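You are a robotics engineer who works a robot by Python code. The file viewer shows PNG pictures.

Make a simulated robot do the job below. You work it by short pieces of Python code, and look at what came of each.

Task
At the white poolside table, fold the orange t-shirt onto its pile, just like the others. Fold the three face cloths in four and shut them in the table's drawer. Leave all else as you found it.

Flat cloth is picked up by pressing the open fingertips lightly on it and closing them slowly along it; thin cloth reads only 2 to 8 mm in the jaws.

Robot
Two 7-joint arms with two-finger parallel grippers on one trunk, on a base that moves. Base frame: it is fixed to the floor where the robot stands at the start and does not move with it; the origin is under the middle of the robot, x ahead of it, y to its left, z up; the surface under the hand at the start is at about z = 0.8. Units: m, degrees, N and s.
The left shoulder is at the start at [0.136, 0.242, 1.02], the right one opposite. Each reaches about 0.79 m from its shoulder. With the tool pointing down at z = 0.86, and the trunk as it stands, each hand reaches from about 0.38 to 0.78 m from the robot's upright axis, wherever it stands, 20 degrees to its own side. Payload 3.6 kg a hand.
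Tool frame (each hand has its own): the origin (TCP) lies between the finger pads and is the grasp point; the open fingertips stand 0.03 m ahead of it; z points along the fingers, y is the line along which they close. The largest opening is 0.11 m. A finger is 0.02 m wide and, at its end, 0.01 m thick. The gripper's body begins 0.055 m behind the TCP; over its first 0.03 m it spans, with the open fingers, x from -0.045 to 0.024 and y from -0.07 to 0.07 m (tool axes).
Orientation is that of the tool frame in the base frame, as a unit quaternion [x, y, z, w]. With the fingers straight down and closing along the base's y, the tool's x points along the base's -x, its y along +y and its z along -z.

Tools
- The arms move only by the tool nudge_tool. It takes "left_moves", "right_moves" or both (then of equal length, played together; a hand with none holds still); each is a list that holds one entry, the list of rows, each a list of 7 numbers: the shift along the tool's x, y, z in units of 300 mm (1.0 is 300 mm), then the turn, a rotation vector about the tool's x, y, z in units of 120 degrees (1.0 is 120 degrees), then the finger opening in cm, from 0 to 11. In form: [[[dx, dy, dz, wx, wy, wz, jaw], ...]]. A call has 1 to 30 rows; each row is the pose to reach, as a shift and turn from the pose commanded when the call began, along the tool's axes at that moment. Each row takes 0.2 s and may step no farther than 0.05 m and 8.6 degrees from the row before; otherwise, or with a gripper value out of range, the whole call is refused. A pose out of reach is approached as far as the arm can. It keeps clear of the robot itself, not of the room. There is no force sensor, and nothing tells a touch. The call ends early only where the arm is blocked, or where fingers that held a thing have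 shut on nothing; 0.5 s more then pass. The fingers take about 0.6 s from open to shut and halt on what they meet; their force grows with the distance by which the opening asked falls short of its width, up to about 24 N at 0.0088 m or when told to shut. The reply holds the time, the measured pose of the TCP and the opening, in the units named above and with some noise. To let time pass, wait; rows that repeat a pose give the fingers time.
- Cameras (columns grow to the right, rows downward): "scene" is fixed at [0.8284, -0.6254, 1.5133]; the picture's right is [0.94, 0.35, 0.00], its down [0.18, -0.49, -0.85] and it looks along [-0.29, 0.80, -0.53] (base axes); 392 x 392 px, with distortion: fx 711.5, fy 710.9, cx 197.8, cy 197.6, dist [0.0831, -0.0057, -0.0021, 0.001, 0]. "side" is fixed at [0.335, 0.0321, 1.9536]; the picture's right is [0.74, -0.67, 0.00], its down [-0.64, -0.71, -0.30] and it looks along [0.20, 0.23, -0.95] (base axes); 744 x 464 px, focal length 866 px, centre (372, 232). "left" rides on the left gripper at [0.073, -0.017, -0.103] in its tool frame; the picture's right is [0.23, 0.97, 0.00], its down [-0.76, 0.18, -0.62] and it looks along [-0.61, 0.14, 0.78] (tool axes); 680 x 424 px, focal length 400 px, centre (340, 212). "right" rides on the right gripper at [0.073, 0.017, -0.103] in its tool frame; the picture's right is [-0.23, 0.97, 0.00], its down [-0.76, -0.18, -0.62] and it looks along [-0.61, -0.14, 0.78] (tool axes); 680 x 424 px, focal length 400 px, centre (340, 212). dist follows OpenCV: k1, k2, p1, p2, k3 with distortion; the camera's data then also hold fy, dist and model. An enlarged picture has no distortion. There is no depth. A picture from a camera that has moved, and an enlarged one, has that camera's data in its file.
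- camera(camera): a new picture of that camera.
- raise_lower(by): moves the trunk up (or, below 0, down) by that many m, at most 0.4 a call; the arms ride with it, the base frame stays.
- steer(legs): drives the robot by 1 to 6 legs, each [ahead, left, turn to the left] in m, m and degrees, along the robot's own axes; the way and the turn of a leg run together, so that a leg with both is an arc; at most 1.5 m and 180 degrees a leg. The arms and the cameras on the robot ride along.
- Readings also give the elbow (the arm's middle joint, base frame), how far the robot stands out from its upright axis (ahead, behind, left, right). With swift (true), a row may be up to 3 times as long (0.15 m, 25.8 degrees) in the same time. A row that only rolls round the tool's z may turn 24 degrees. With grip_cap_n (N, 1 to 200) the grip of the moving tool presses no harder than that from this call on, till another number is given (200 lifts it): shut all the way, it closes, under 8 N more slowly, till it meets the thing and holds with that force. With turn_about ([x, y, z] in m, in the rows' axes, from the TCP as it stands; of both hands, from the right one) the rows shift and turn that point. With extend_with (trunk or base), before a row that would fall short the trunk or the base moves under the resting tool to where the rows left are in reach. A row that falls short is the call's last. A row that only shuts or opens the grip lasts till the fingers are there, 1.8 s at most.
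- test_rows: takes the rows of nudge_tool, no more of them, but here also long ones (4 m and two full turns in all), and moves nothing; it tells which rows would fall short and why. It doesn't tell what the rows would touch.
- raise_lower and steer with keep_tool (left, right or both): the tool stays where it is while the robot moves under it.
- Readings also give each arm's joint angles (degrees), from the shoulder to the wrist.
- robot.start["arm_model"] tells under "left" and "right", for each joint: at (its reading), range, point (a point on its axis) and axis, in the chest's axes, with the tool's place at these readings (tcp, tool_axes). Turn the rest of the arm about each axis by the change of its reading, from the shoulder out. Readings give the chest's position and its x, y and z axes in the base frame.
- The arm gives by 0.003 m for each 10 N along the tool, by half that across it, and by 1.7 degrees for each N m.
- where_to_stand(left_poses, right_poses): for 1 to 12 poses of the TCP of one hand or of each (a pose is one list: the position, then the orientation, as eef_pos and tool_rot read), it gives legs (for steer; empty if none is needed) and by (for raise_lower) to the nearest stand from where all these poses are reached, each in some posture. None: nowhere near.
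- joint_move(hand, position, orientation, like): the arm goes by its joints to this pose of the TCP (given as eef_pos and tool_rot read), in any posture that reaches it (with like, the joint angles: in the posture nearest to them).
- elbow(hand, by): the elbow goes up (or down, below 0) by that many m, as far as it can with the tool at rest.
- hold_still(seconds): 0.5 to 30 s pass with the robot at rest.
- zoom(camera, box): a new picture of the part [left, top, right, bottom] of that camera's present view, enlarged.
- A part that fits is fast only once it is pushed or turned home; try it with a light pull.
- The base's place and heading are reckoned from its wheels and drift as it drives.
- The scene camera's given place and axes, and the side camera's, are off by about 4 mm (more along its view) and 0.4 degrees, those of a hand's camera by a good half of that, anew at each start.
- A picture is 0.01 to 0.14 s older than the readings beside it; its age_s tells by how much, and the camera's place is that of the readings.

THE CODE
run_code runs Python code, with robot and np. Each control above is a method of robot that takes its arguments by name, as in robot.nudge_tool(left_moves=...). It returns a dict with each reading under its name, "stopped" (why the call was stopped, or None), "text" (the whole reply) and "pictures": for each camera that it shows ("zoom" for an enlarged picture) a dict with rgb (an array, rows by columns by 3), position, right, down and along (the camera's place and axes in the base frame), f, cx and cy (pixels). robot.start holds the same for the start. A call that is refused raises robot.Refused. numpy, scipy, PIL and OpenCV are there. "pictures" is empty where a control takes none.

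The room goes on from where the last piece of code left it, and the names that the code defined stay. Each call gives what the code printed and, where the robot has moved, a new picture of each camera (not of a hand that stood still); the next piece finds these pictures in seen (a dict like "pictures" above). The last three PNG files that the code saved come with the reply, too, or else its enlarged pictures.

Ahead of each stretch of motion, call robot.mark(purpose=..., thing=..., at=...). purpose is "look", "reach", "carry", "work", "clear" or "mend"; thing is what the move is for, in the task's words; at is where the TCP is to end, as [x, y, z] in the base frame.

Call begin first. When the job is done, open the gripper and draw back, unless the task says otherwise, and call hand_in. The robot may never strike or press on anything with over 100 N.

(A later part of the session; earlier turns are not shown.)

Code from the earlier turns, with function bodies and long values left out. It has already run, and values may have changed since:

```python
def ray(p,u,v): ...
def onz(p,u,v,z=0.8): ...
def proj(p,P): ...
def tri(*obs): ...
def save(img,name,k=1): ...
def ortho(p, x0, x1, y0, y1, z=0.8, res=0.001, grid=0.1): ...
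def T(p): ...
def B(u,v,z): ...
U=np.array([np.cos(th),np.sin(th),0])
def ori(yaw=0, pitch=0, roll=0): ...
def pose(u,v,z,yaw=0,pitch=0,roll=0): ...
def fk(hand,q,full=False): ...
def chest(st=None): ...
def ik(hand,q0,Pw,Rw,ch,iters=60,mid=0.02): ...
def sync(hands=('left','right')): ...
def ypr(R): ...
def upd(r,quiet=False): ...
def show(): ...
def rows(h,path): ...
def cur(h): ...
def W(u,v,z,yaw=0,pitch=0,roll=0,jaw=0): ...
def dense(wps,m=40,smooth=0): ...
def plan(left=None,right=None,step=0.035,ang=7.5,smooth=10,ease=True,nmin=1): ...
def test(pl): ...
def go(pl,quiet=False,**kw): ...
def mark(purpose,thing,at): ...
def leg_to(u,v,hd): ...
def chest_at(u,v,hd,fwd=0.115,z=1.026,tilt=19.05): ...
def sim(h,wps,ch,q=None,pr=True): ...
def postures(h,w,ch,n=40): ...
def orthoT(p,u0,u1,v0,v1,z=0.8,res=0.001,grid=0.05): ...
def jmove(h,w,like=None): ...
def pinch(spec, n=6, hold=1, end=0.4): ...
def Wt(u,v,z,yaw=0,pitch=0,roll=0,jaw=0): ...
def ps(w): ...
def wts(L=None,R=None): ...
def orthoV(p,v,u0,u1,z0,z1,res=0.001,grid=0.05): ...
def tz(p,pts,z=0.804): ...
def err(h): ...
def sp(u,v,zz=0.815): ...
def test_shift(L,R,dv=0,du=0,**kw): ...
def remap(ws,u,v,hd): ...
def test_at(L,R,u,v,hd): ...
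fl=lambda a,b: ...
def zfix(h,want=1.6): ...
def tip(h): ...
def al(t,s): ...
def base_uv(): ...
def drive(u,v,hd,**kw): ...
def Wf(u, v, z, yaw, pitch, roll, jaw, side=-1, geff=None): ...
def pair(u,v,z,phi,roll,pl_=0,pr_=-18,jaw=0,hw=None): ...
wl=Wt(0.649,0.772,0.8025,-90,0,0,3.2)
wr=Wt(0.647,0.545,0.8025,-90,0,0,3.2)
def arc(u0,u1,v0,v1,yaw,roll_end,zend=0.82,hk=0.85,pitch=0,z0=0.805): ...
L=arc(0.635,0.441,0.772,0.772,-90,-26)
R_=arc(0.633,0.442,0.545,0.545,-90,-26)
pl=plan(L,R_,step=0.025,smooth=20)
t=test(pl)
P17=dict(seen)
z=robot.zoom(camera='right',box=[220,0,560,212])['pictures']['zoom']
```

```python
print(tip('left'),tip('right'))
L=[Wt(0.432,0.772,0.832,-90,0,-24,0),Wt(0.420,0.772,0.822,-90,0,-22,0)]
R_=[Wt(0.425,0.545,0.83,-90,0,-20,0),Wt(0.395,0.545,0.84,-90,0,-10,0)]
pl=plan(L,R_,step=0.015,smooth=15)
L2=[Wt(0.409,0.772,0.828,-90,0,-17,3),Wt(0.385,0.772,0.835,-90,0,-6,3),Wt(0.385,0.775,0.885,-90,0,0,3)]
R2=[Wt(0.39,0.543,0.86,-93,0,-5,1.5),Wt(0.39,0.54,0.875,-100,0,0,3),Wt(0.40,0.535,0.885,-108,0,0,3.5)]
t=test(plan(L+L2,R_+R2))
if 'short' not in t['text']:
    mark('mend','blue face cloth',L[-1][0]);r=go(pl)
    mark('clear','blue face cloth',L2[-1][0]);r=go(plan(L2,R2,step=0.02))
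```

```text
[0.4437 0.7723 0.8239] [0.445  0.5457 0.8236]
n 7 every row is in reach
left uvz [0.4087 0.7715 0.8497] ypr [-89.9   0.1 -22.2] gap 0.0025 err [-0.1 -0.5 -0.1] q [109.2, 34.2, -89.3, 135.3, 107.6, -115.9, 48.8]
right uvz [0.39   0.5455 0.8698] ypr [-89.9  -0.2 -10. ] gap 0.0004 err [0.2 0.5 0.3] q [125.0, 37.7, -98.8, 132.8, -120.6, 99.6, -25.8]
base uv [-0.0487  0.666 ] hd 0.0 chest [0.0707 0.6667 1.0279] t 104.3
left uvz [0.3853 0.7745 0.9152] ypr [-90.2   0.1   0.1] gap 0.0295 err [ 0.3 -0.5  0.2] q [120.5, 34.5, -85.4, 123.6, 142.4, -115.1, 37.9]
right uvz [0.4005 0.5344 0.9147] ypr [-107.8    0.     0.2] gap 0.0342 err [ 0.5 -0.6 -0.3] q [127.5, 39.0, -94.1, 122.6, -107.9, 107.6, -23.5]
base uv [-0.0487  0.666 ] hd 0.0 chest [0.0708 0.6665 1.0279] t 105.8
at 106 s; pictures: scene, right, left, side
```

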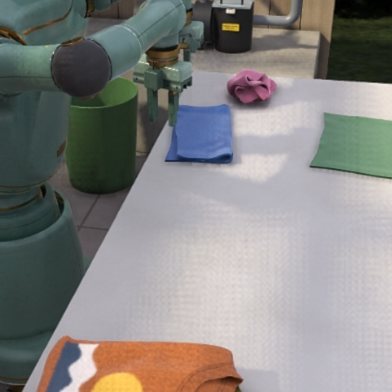

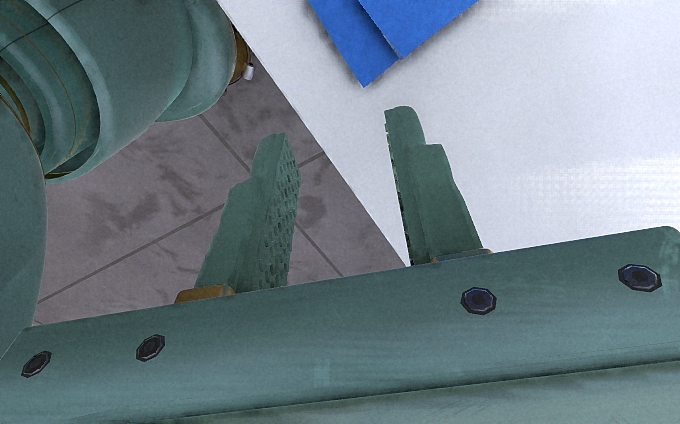

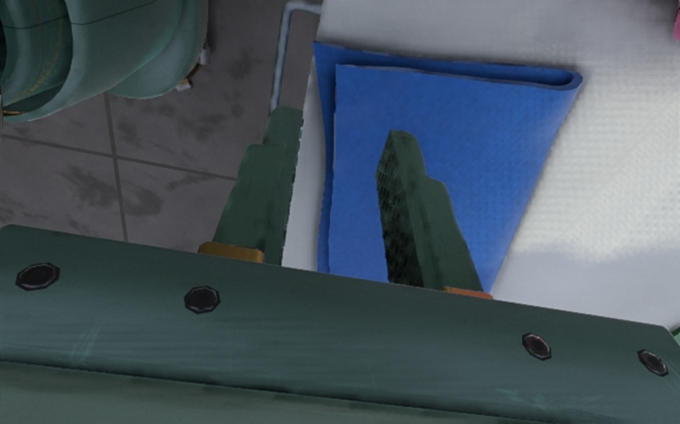

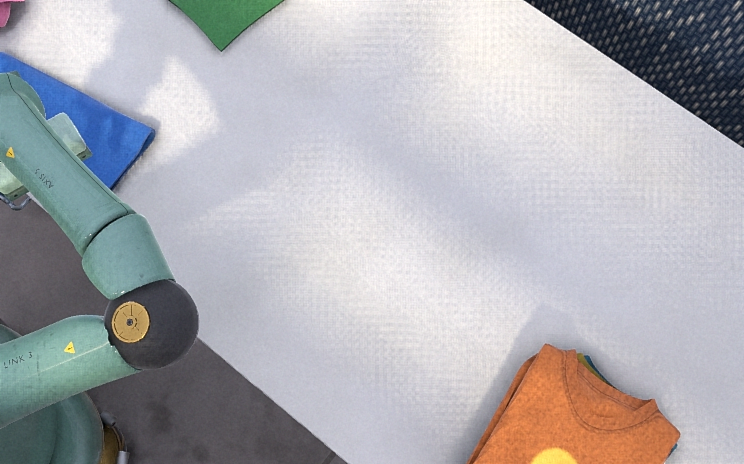

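```python
P18=dict(seen)
a=orthoT(P18['left'],0.33,0.6,0.48,0.85,0.81,0.0005,0.02);b=orthoT(P18['right'],0.33,0.6,0.48,0.85,0.81,0.0005,0.02)
save(np.hstack([a,b]),'a.png')
z=robot.zoom(camera='scene',box=[150,85,250,185])['pictures']['zoom'];save(z['rgb'],'b.png',2)
print('L');tz(P18['left'],[(314,42),(317,270)],0.806);tz(P18['left'],[(336,65),(330,272)],0.81);tz(P18['left'],[(582,79),(490,290)],0.813)
print('R');tz(P18['right'],[(362,86)],0.806);tz(P18['right'],[(401,58),(478,0)],0.81)
print('S');tz(P18['side'],[(155,132),(0,52),(114,188)],0.81)
```

```text
L
(314, 42) [0.3686 0.7863 0.806 ]
(317, 270) [0.4018 0.6227 0.806 ]
(336, 65) [0.3817 0.7788 0.81  ]
(330, 272) [0.4111 0.627  0.81  ]
(582, 79) [0.507  0.8016 0.813 ]
(490, 290) [0.5354 0.6386 0.813 ]
R
(362, 86) [0.4075 0.5228 0.806 ]
(401, 58) [0.4321 0.5267 0.81  ]
(478, 0) [0.4742 0.5323 0.81  ]
S
(155, 132) [0.5429 0.5439 0.81  ]
(0, 52) [0.4936 0.8122 0.81  ]
(114, 188) [0.4437 0.53   0.81  ]
at 106 s; pictures: a.png, b.png
```

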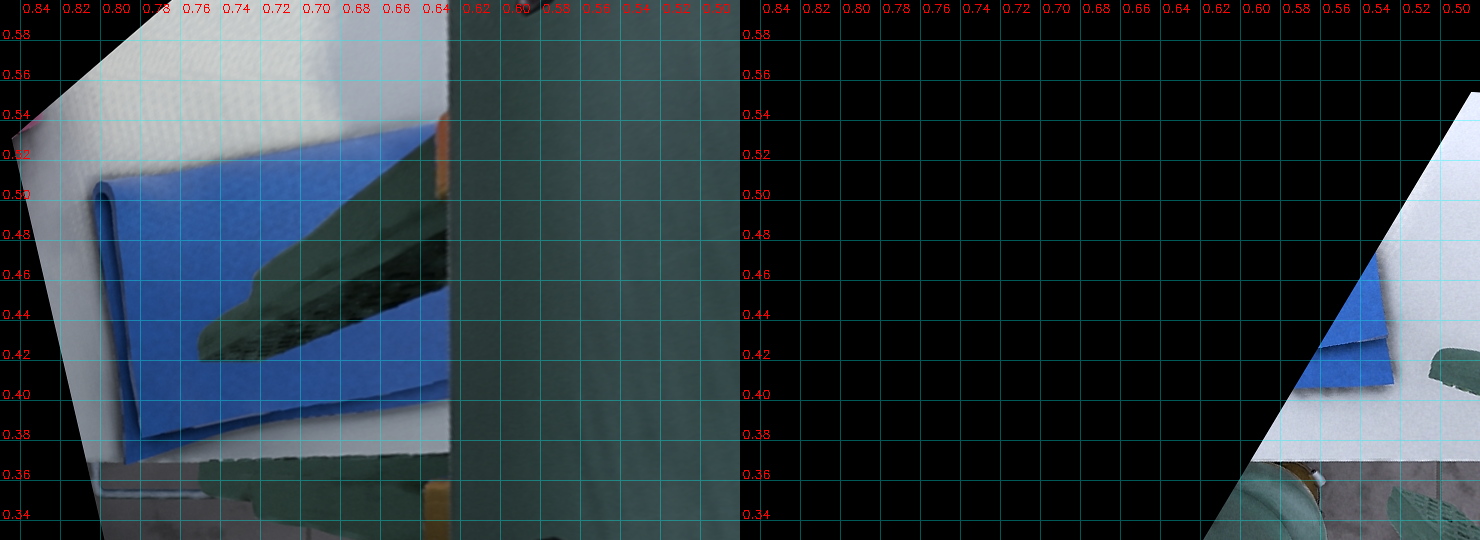

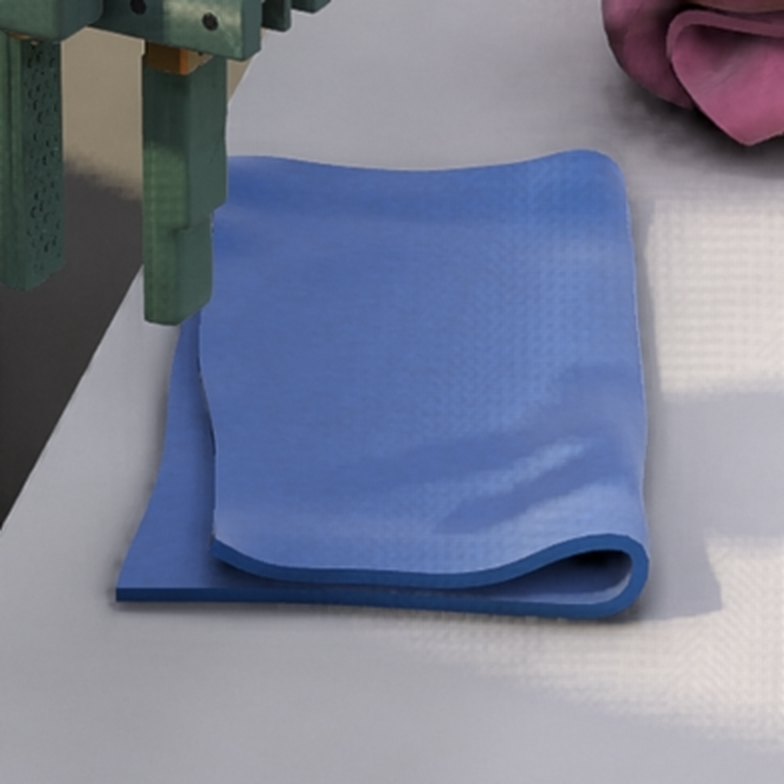

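```python
n_=np.array([0.125,-0.992]);E=np.array([0.445,0.7945]);C=E+0.042*n_
L=[Wt(0.43,0.78,0.87,-150,0,-4,5),Wf(C[0],C[1],0.835,-173,0,-7,5,side=1)]
R_=[Wt(0.50,0.42,0.90,-98,0,0,4),Wt(0.56,0.36,0.90,-90,0,0,4.2)]
pl=plan(L,R_,smooth=20,ang=8.2)
t=test(pl)
Lf=[Wf(C[0],C[1],0.808,-173,0,-18,0,side=1,geff=1.6),Wt(0.46,0.663,0.9,-172,0,0),Wt(0.475,0.575,0.83,-171,0,12)]
r=robot.test_rows(left_moves=rows('left',L+Lf),right_moves=rows('right',R_+[R_[-1]]*3));print(r['text'])
if 'short' not in t['text'] and 'short' not in r['text']:
    mark('reach','blue face cloth',L[-1][0]);r=go(pl)
```

```text
n 12 every row is in reach
every row is in reach
left uvz [0.4474 0.781  0.862 ] ypr [-172.9   -0.1   -6.7] gap 0.0504 err [ 0.6 -0.1  0.3] q [88.4, 32.4, -60.0, 115.2, 133.4, -136.3, -45.1]
right uvz [0.5594 0.3589 0.9297] ypr [-89.9  -0.3  -0. ] gap 0.0403 err [-0.6 -1.1 -0.3] q [132.6, 47.0, -108.5, 84.4, -109.7, 110.5, -90.8]
base uv [-0.0487  0.666 ] hd 0.0 chest [0.0704 0.6665 1.0284] t 108.8
at 109 s; pictures: scene, right, left, side
```

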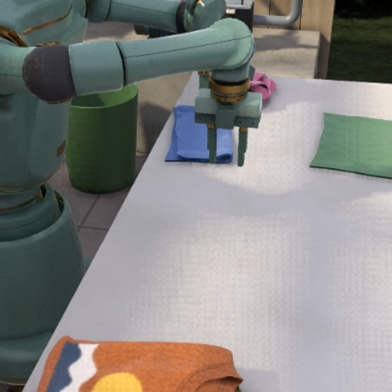

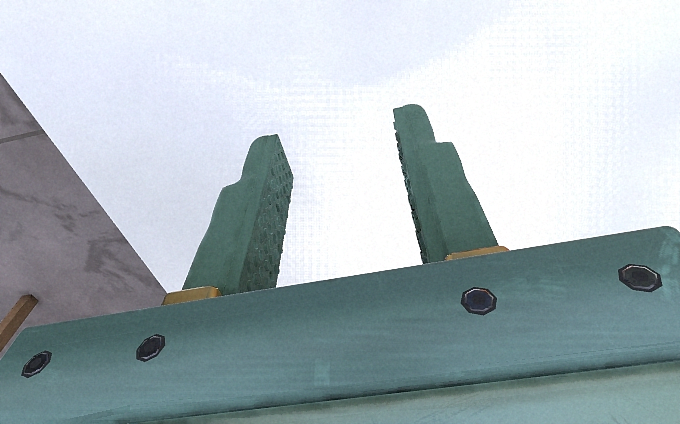

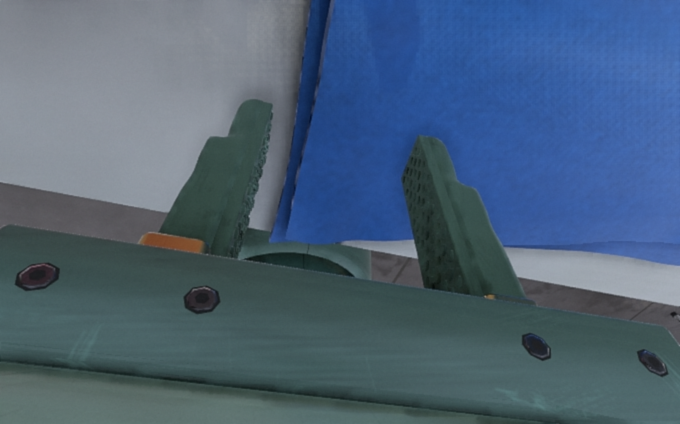

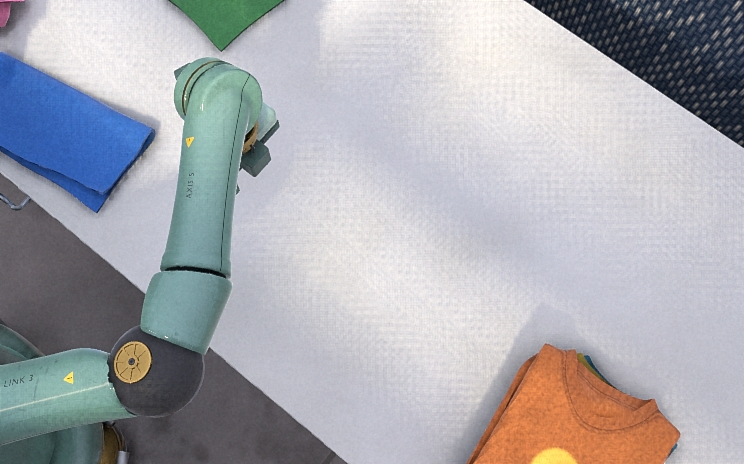

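```python
P19=dict(seen)
tz(P19['left'],[(311,0),(297,105),(270,243)],0.806);tz(P19['left'],[(331,0),(315,105),(287,241)],0.81)
print('S');tz(P19['side'],[(97,212)],0.805);tz(P19['side'],[(153,138)],0.806)
```

```text
(311, 0) [0.4873 0.7989 0.806 ]
(297, 105) [0.448  0.7925 0.806 ]
(270, 243) [0.3684 0.7841 0.806 ]
(331, 0) [0.4903 0.7928 0.81  ]
(315, 105) [0.4519 0.7862 0.81  ]
(287, 241) [0.3757 0.7768 0.81  ]
S
(97, 212) [0.4033 0.526  0.805 ]
(153, 138) [0.5349 0.5417 0.806 ]
at 109 s; pictures: none, as the robot has not moved
```

```python
C=np.array([0.451,0.7487])
wl=Wf(C[0],C[1],0.8085,-173,0,-7,5,side=1)
r=go(plan([wl],None,step=0.012))
if err('left')>0.6:
    zc_=0.8085+(err('left')-1.6)/1000
    seq=[(4.3,-8),(3.6,-10),(2.9,-12),(2.2,-14),(1.3,-16),(0,-16.5)]
    pl={'left':[Wf(C[0],C[1],zc_,-173,0,ro,j,side=1,geff=max(j,1.4)) for j,ro in seq]}
    mark('work','blue face cloth',pl['left'][-1][0]);r=go(pl)
```

```text
left uvz [0.4477 0.777  0.8357] ypr [-173.    -0.    -7.2] gap 0.0504 err [0.2 0.1 0.5] q [83.5, 31.6, -59.3, 115.2, 127.9, -135.2, -47.3]
right uvz [0.5591 0.3593 0.9301] ypr [-89.9   0.2   0. ] gap 0.0403 err [-0.9 -0.7  0.1] q [132.7, 46.8, -108.6, 84.5, -109.9, 110.6, -90.8]
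base uv [-0.0487  0.666 ] hd 0.0 chest [0.0704 0.6666 1.0284] t 110.0
at 110 s; pictures: scene, left, side
```

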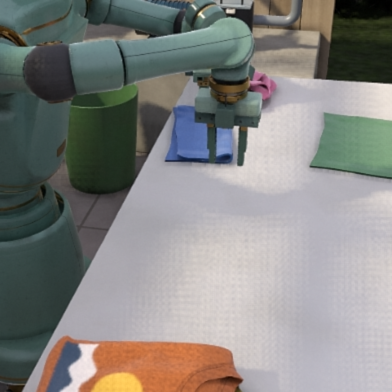

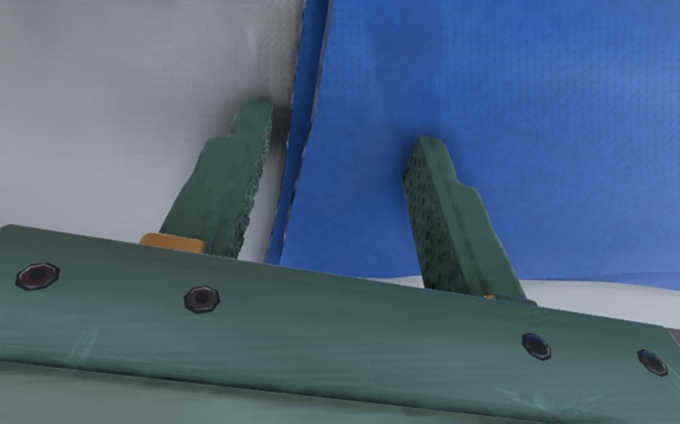

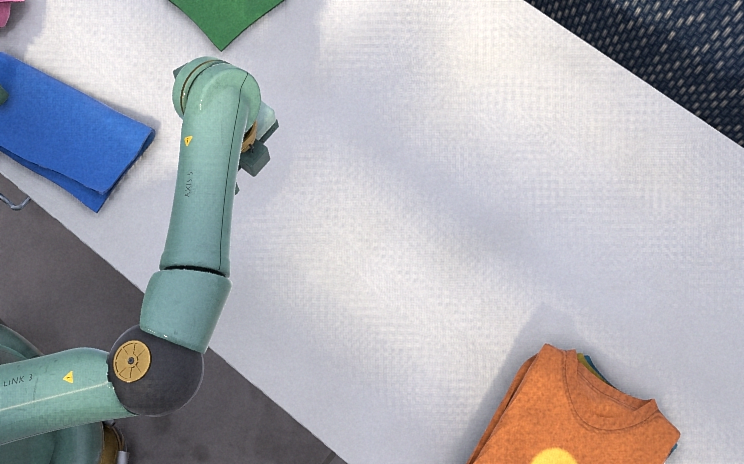

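```python
zc_=0.8068
seq=[(5,-7),(4.3,-8),(3.6,-10),(2.9,-12),(2.2,-14),(1.3,-16),(0,-16.5)]
pl={'left':[Wf(C[0],C[1],zc_,-173,0,ro,j,side=1,geff=max(j,1.4)) for j,ro in seq]}
mark('work','blue face cloth',pl['left'][-1][0]);r=go(pl)
z=robot.zoom(camera='left',box=[220,40,480,240])
```

```text
left uvz [0.4494 0.7639 0.8344] ypr [-172.9    0.2  -16.4] gap 0.0126 err [0.2 0.  0.8] q [75.0, 30.4, -49.8, 116.6, 122.2, -131.2, -53.2]
right uvz [0.5591 0.3592 0.9301] ypr [-89.9   0.2   0. ] gap 0.0403 err [-0.9 -0.8  0.1] q [132.9, 46.9, -108.6, 84.5, -109.9, 110.7, -90.8]
base uv [-0.0486  0.666 ] hd 0.0 chest [0.0707 0.6665 1.0278] t 112.1
at 112 s; pictures: scene, left, side, 208_zoom.png
```

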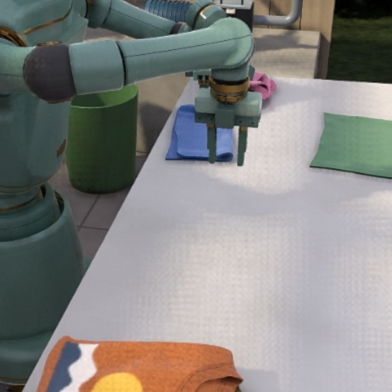

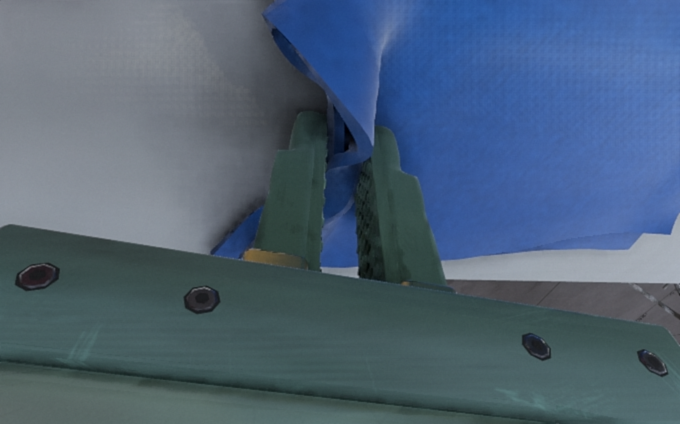

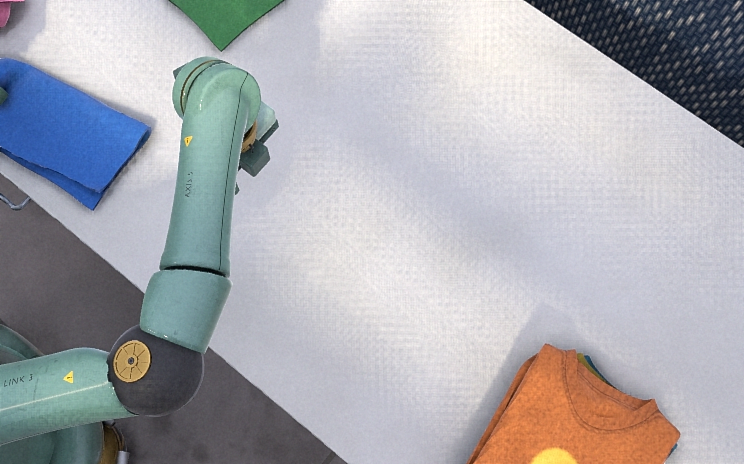

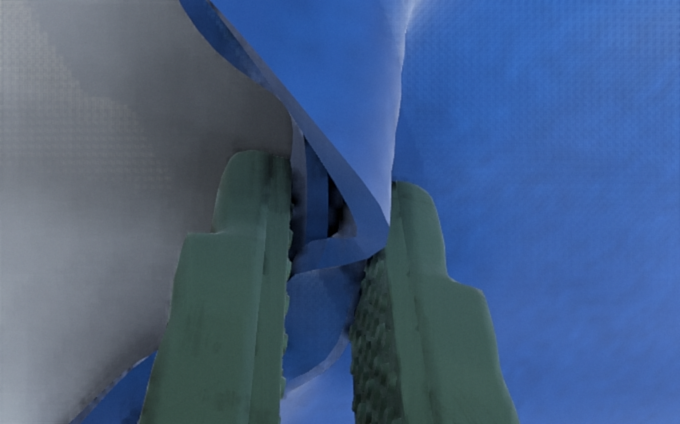

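```python
L=[Wt(0.455,0.728,0.85,-172.5,0,-12),Wt(0.462,0.668,0.89,-172,0,-2),Wt(0.470,0.612,0.866,-171,0,8),Wt(0.474,0.583,0.829,-171,0,12)]
pl=plan(L,None,step=0.024,smooth=20)
t=test(pl)
if 'short' not in t['text']:
    mark('work','blue face cloth',L[-1][0]);r=go(pl)
```

```text
n 11 every row is in reach
left uvz [0.4751 0.5771 0.8582] ypr [-170.9    0.2   12. ] gap 0.0079 err [ 0.2  0.3 -0.1] q [106.7, -13.0, -82.3, 64.0, 136.8, -138.9, -41.5]
right uvz [0.5598 0.3595 0.9298] ypr [-89.9   0.2   0. ] gap 0.0403 err [-0.2 -0.5 -0.2] q [132.6, 46.7, -108.6, 84.3, -109.8, 110.6, -90.8]
base uv [-0.0487  0.6661] hd 0.0 chest [0.0707 0.6661 1.0287] t 114.7
at 115 s; pictures: scene, left, side
```

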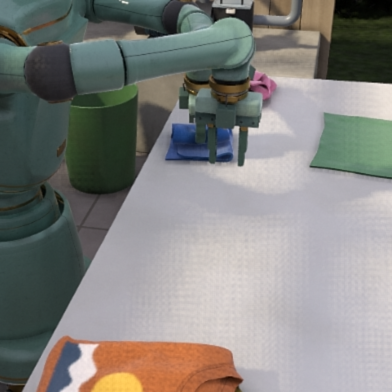

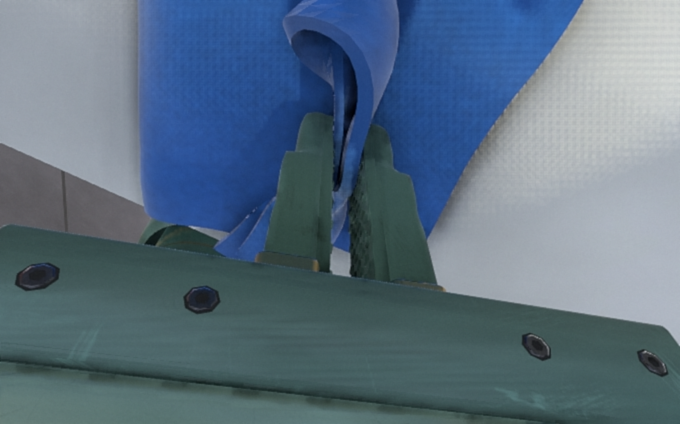

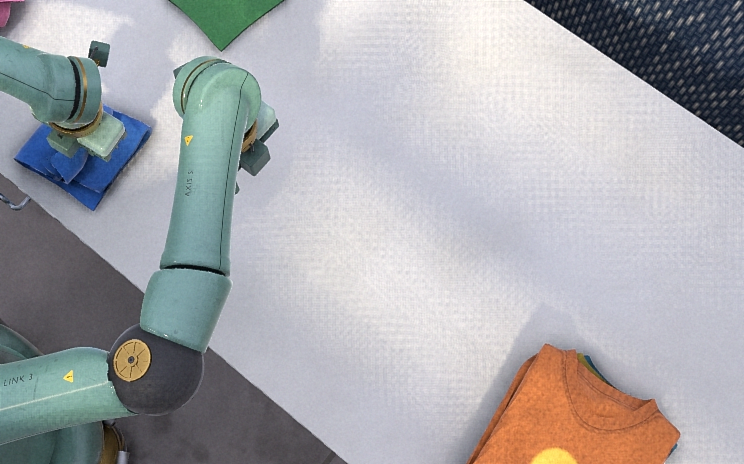

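```python
P20=dict(seen)
z=robot.zoom(camera='side',box=[0,95,180,215])['pictures']['zoom'];save(orthoT(z,0.36,0.58,0.5,0.72,0.812,0.0003,0.02),'a.png')
tz(P20['left'],[(583,0),(500,120),(432,232)],0.807);tz(P20['left'],[(138,10),(140,100),(146,212)],0.816)
```

```text
(583, 0) [0.5476 0.5324 0.807 ]
(500, 120) [0.503  0.5311 0.807 ]
(432, 232) [0.4422 0.5255 0.807 ]
(138, 10) [0.4829 0.672  0.816 ]
(140, 100) [0.4462 0.6685 0.816 ]
(146, 212) [0.3826 0.6603 0.816 ]
at 115 s; pictures: a.png
```

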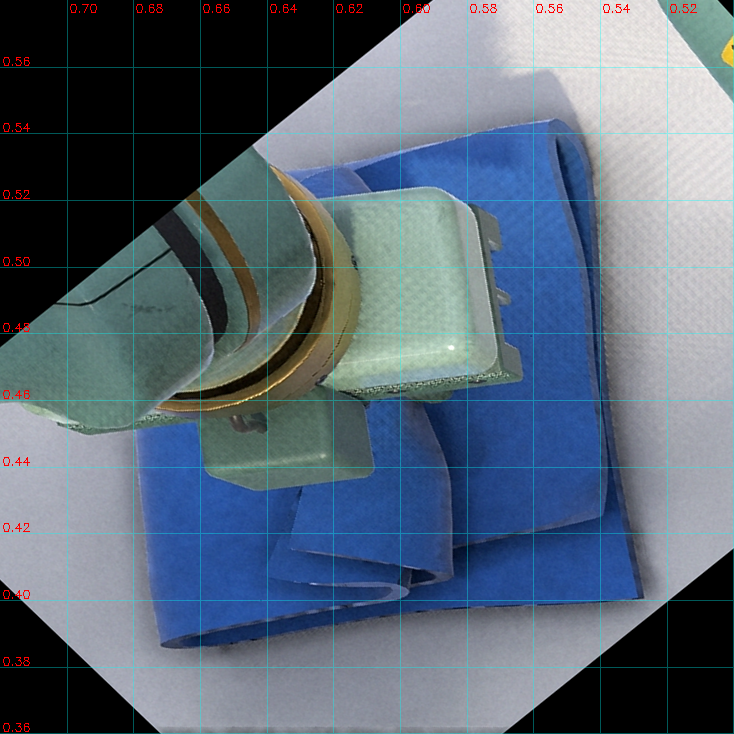

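```python
L=[Wt(0.4755,0.574,0.838,-171,0,16),Wt(0.477,0.565,0.836,-171,0,18)]
L2=[Wt(0.479,0.552,0.838,-171,0,14,4),Wt(0.482,0.525,0.84,-171,0,2,4),Wt(0.49,0.53,0.89,-165,0,-2,4.2)]
t=test(plan(L+L2,None,smooth=0))
if 'short' not in t['text']:
    r=go(plan(L,None,step=0.012),True)
    mark('clear','blue face cloth',L2[-1][0]);r=go(plan(L2,None,step=0.02))
```

```text
n 7 every row is in reach
left uvz [0.4899 0.5306 0.9203] ypr [-164.8    0.    -2.2] gap 0.04 err [ 0.2 -0.4  0.3] q [110.1, -15.7, -72.3, 58.9, 128.7, -129.7, -44.3]
right uvz [0.5597 0.3596 0.9297] ypr [-89.9   0.2   0. ] gap 0.0403 err [-0.3 -0.4 -0.3] q [132.6, 46.7, -108.6, 84.3, -109.8, 110.6, -90.8]
base uv [-0.0487  0.666 ] hd 0.0 chest [0.0707 0.6662 1.0287] t 117.6
at 118 s; pictures: scene, left, side
```

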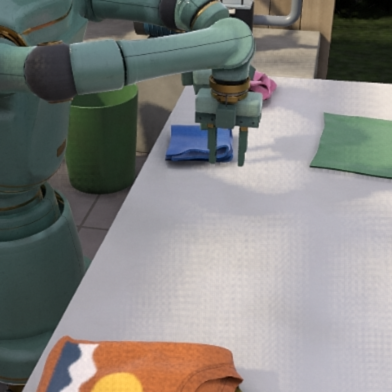

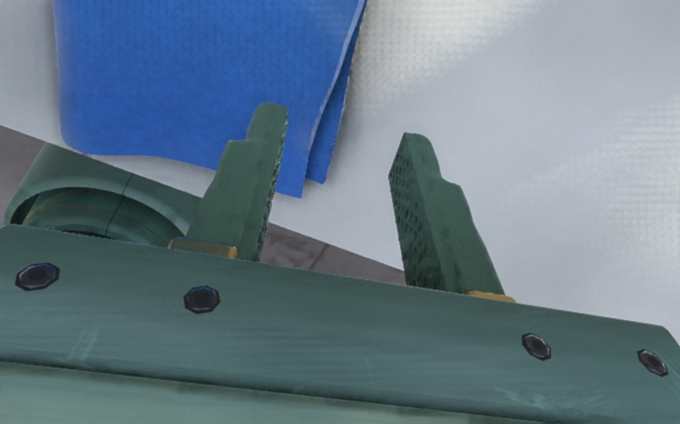

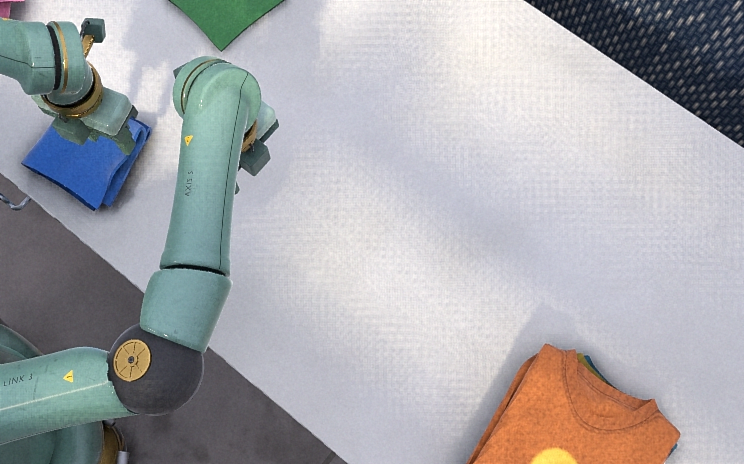

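```python
L=[Wt(0.74,0.78,0.865,-100,0,0,4.2),Wt(0.755,0.80,0.83,-93,0,0,4.2)];R_=[Wt(0.73,0.56,0.865,-94,0,0,4.2),Wt(0.736,0.577,0.83,-96,0,0,4.2)]
mark('reach','green face cloth',L[-1][0])
r=drive(0.062,0.68,-2)
pl=plan(L,R_,smooth=20,ang=8.2)
t=test(pl)
if 'short' not in t['text'] and not r['stopped']: r=go(pl)
```

```text
left uvz [0.5938 0.526  0.9197] ypr [-167.    -0.    -2.1] gap 0.04 err [0. 0. 0.] q [110.1, -15.8, -72.3, 58.8, 128.7, -129.7, -44.5]
right uvz [0.6572 0.3526 0.9295] ypr [-92.    0.2   0. ] gap 0.0403 err [0. 0. 0.] q [132.6, 46.7, -108.6, 84.3, -109.8, 110.6, -90.8]
base uv [0.0621 0.6807] hd -1.9 chest [0.1794 0.6766 1.0286] t 120.3
n 11 every row is in reach
left uvz [0.7549 0.8006 0.8596] ypr [-92.9   0.2   0.1] gap 0.04 err [-0.1  0.6 -0.4] q [107.6, 15.4, -80.8, 53.6, 124.3, -118.9, -12.9]
right uvz [0.7357 0.5771 0.8604] ypr [-95.7  -0.2  -0.1] gap 0.0403 err [-0.3  0.1  0.4] q [117.7, 7.9, -103.2, 52.4, -108.1, 103.6, -75.7]
base uv [0.0621 0.6807] hd -1.9 chest [0.1792 0.6768 1.0287] t 123.0
at 123 s; pictures: scene, right, left, side
```

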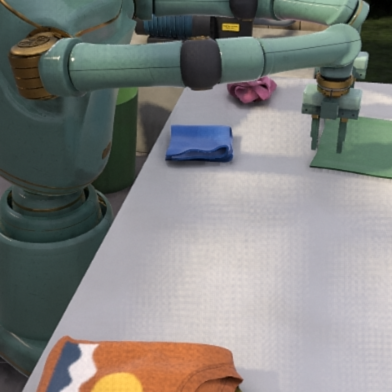

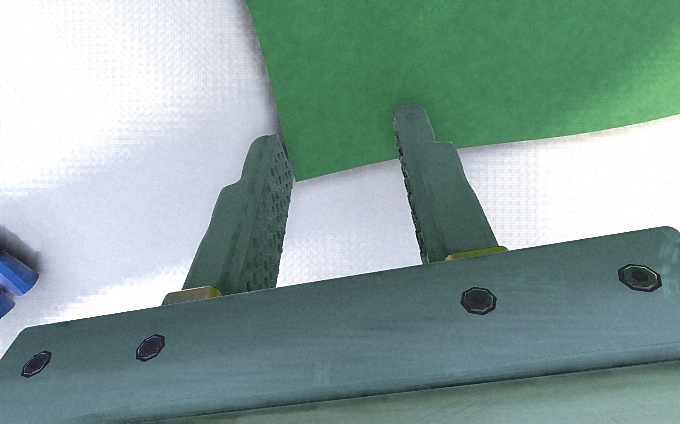

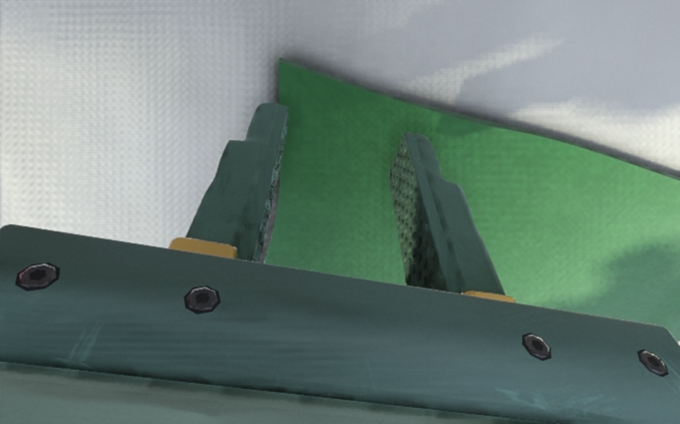

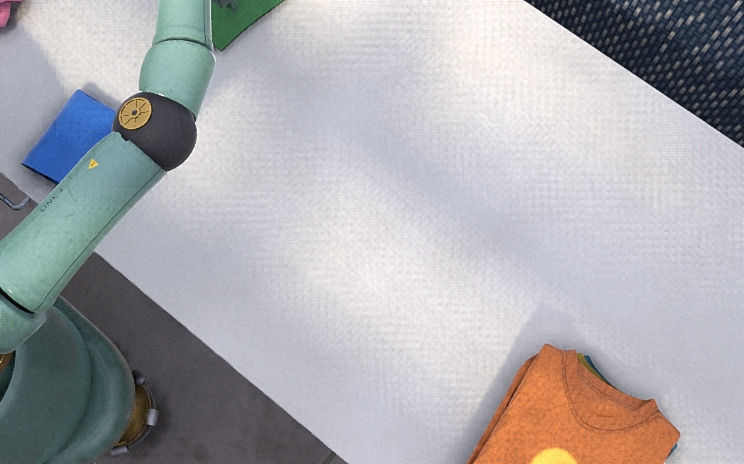

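```python
P21=dict(seen)
print('L');tz(P21['left'],[(280,59),(277,102),(263,258),(440,112),(680,181)],0.806)
print('R');tz(P21['right'],[(296,181),(277,132),(245,0),(395,158),(680,116)],0.806)
z=robot.zoom(camera='scene',box=[150,55,290,195])
```

```text
L
(280, 59) [0.7275 0.8202 0.806 ]
(277, 102) [0.7278 0.8027 0.806 ]
(263, 258) [0.7274 0.7109 0.806 ]
(440, 112) [0.7949 0.8105 0.806 ]
(680, 181) [0.9167 0.7976 0.806 ]
R
(296, 181) [0.7067 0.5545 0.806 ]
(277, 132) [0.7088 0.5807 0.806 ]
(245, 0) [0.7194 0.6313 0.806 ]
(395, 158) [0.754  0.5516 0.806 ]
(680, 116) [0.8724 0.5327 0.806 ]
at 123 s; pictures: 222_zoom.png
```

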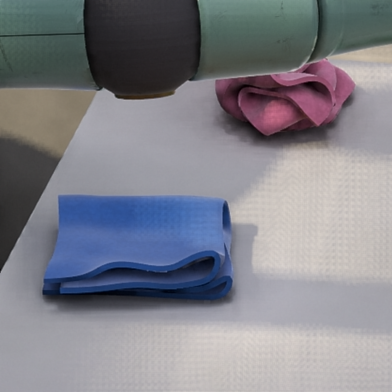

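```python
wl=Wt(0.754,0.798,0.8033,-93,0,0,4.0);wr=Wt(0.7345,0.574,0.802,-96,0,0,4.0)
r=go(plan([wl],[wr],step=0.012))
if min(err('left'),err('right'))>0.7:
    mark('work','green face cloth',wl[0])
    r=go(pinch({'left':(0.35*U,zfix('left',1.8)),'right':(0.35*U,zfix('right',1.8))},n=6,hold=0,end=0.6))
```

```text
left uvz [0.7534 0.7986 0.8367] ypr [-93.1   0.3  -0.2] gap 0.04 err [-0.6  0.6  3.4] q [105.0, 15.6, -80.7, 54.6, 120.8, -115.9, -14.0]
right uvz [0.7338 0.5742 0.8341] ypr [-95.8  -0.3  -0.2] gap 0.0403 err [-0.7  0.2  2.1] q [114.9, 8.9, -103.2, 54.0, -108.7, 100.3, -73.5]
base uv [0.0621 0.6807] hd -1.9 chest [0.1783 0.6769 1.029 ] t 124.1
left uvz [0.7587 0.7979 0.8369] ypr [-92.9   0.2   0. ] gap 0.0076 err [-1.2 -0.1  2. ] q [105.2, 14.3, -80.4, 51.7, 120.6, -116.0, -15.4]
right uvz [0.7387 0.5756 0.835 ] ypr [-95.7  -0.4   0.1] gap 0.0083 err [-1.7  1.6  2.7] q [114.8, 7.4, -103.4, 50.7, -108.3, 101.1, -75.7]
base uv [0.0621 0.6807] hd -1.9 chest [0.1785 0.6769 1.0288] t 130.5
at 131 s; pictures: scene, right, left, side
```

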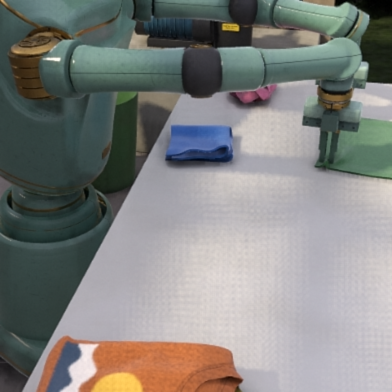

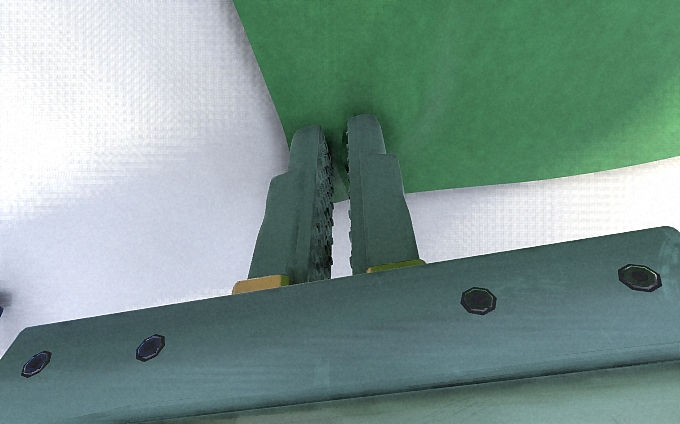

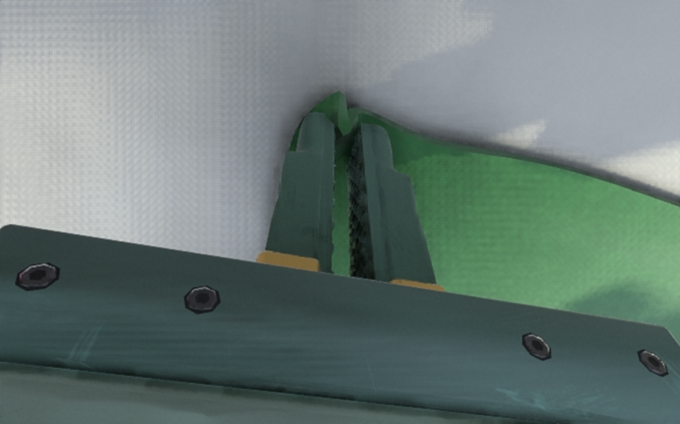

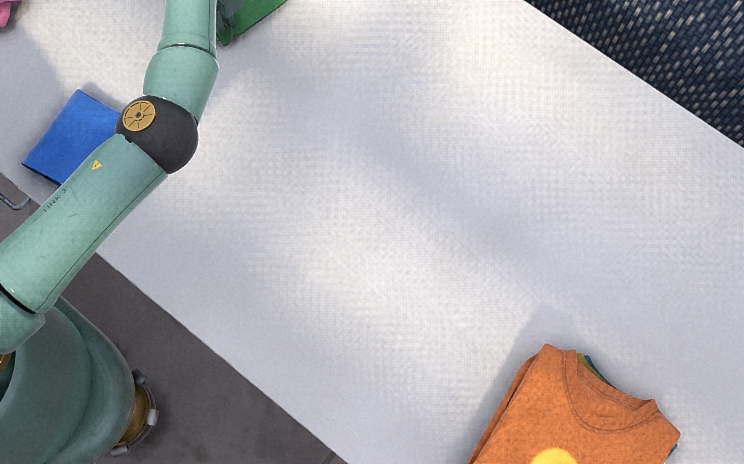

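```python
L=[Wt(0.73,0.795,0.84,-92,0,-6),Wt(0.63,0.787,0.88,-90,0,-14),Wt(0.545,0.785,0.895,-90,0,-12)]
R_=[Wt(0.715,0.572,0.839,-94,0,-6),Wt(0.628,0.563,0.879,-90,0,-14),Wt(0.545,0.561,0.894,-90,0,-12)]
pl=plan(L,R_,step=0.028,smooth=20)
t=test(pl)
if 'short' not in t['text']:
    mark('work','green face cloth',L[-1][0]);r=go(pl)
```

```text
n 10 every row is in reach
left uvz [0.5377 0.7848 0.9246] ypr [-89.9  -0.1 -12. ] gap 0.0068 err [-1.1 -0.2  0.3] q [123.6, 36.7, -88.0, 124.2, 130.9, -112.8, 36.6]
right uvz [0.538  0.5608 0.924 ] ypr [-90.   -0.1 -12.2] gap 0.0032 err [-0.8 -0.2  0.7] q [130.5, 33.7, -96.1, 121.6, -115.4, 102.2, -36.5]
base uv [0.0621 0.6807] hd -1.9 chest [0.1795 0.6769 1.0286] t 133.1
at 133 s; pictures: scene, right, left, side
```

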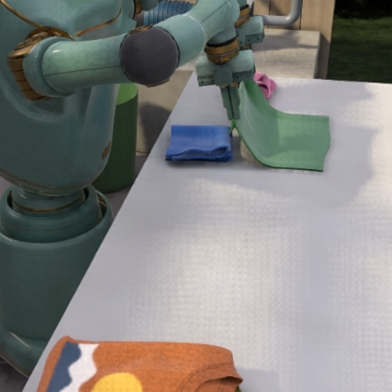

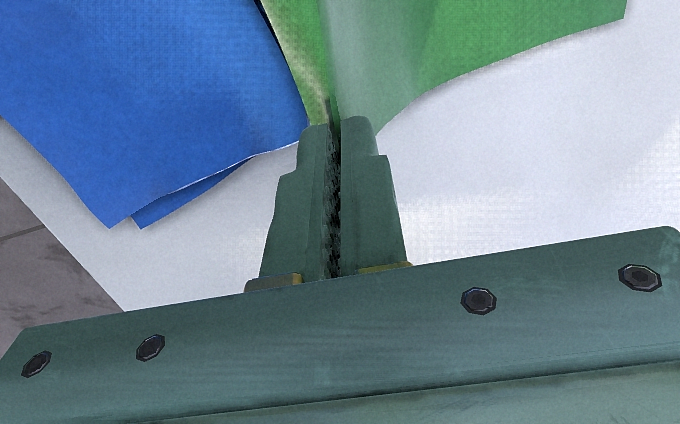

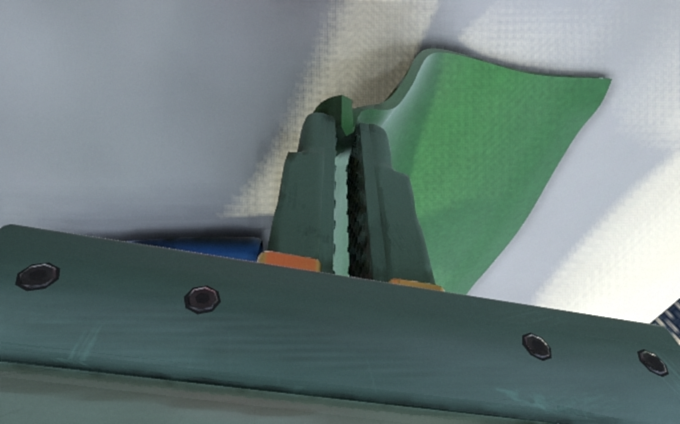

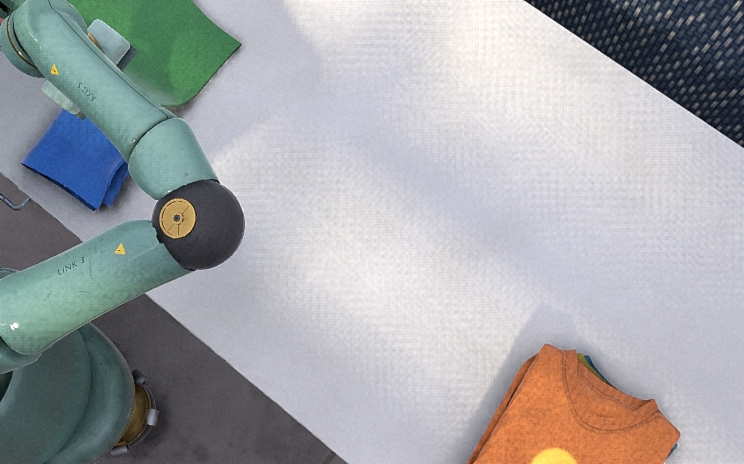

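```python
P22=dict(seen)
print('L');tz(P22['left'],[(611,79),(470,293)],0.806)
print('R');tz(P22['right'],[(624,18)],0.806)
print('S');tz(P22['side'],[(241,45)],0.805)
z=robot.zoom(camera='scene',box=[200,60,340,200])['pictures']['zoom'];save(z['rgb'],'a.png',2)
z=robot.zoom(camera='right',box=[250,60,450,185])['pictures']['zoom'];save(z['rgb'],'b.png')
z=robot.zoom(camera='left',box=[250,60,450,185])['pictures']['zoom'];save(z['rgb'],'c.png')
```

```text
L
(611, 79) [0.7458 0.8046 0.806 ]
(470, 293) [0.7465 0.5837 0.806 ]
R
(624, 18) [0.7369 0.5382 0.806 ]
S
(241, 45) [0.7282 0.5433 0.805 ]
at 133 s; pictures: a.png, b.png, c.png
```

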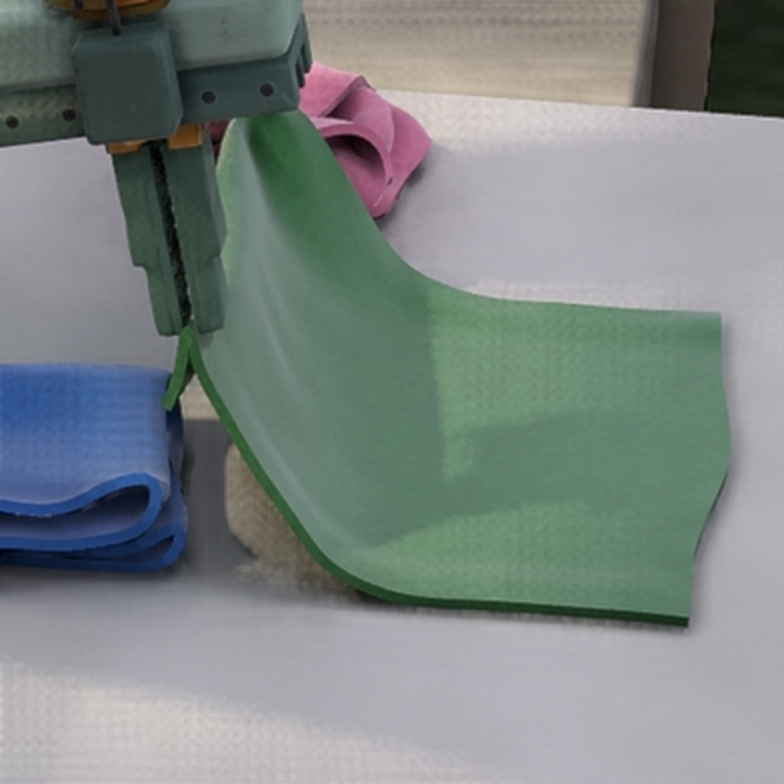

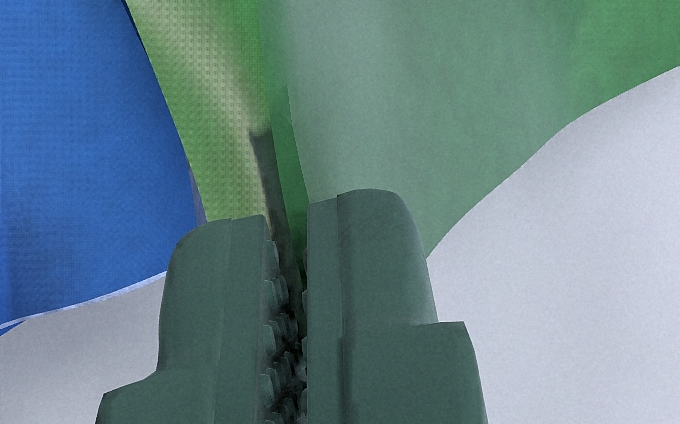

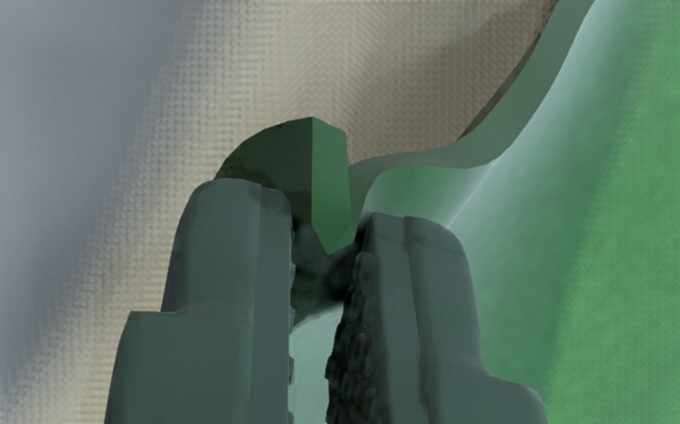

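```python
L=[Wt(0.595,0.784,0.897,-90,0,-2),Wt(0.655,0.783,0.866,-90,0,10),Wt(0.697,0.783,0.824,-90,0,16)]
R_=[Wt(0.598,0.561,0.90,-90,0,-4),Wt(0.66,0.561,0.868,-90,0,6),Wt(0.704,0.561,0.824,-90,0,12)]
pl=plan(L,R_,step=0.024,smooth=20)
t=test(pl)
if 'short' not in t['text']:
    mark('work','green face cloth',L[-1][0]);r=go(pl)
    z=robot.zoom(camera='scene',box=[220,70,350,200])['pictures']['zoom'];save(z['rgb'],'a.png',2)
```

```text
n 10 every row is in reach
left uvz [0.705  0.7833 0.8531] ypr [-89.7   0.1  15.7] gap 0.0068 err [-0.3  0.3  0.3] q [110.4, 12.8, -90.2, 51.1, 148.1, -129.2, -1.7]
right uvz [0.7099 0.5617 0.8544] ypr [-89.9   0.1  11.8] gap 0.0032 err [-0.4  0.7  1.1] q [118.2, 6.5, -109.2, 47.0, -101.4, 113.9, -91.9]
base uv [0.0621 0.6807] hd -1.9 chest [0.1793 0.6767 1.0287] t 135.7
at 136 s; pictures: scene, right, left, side, a.png
```

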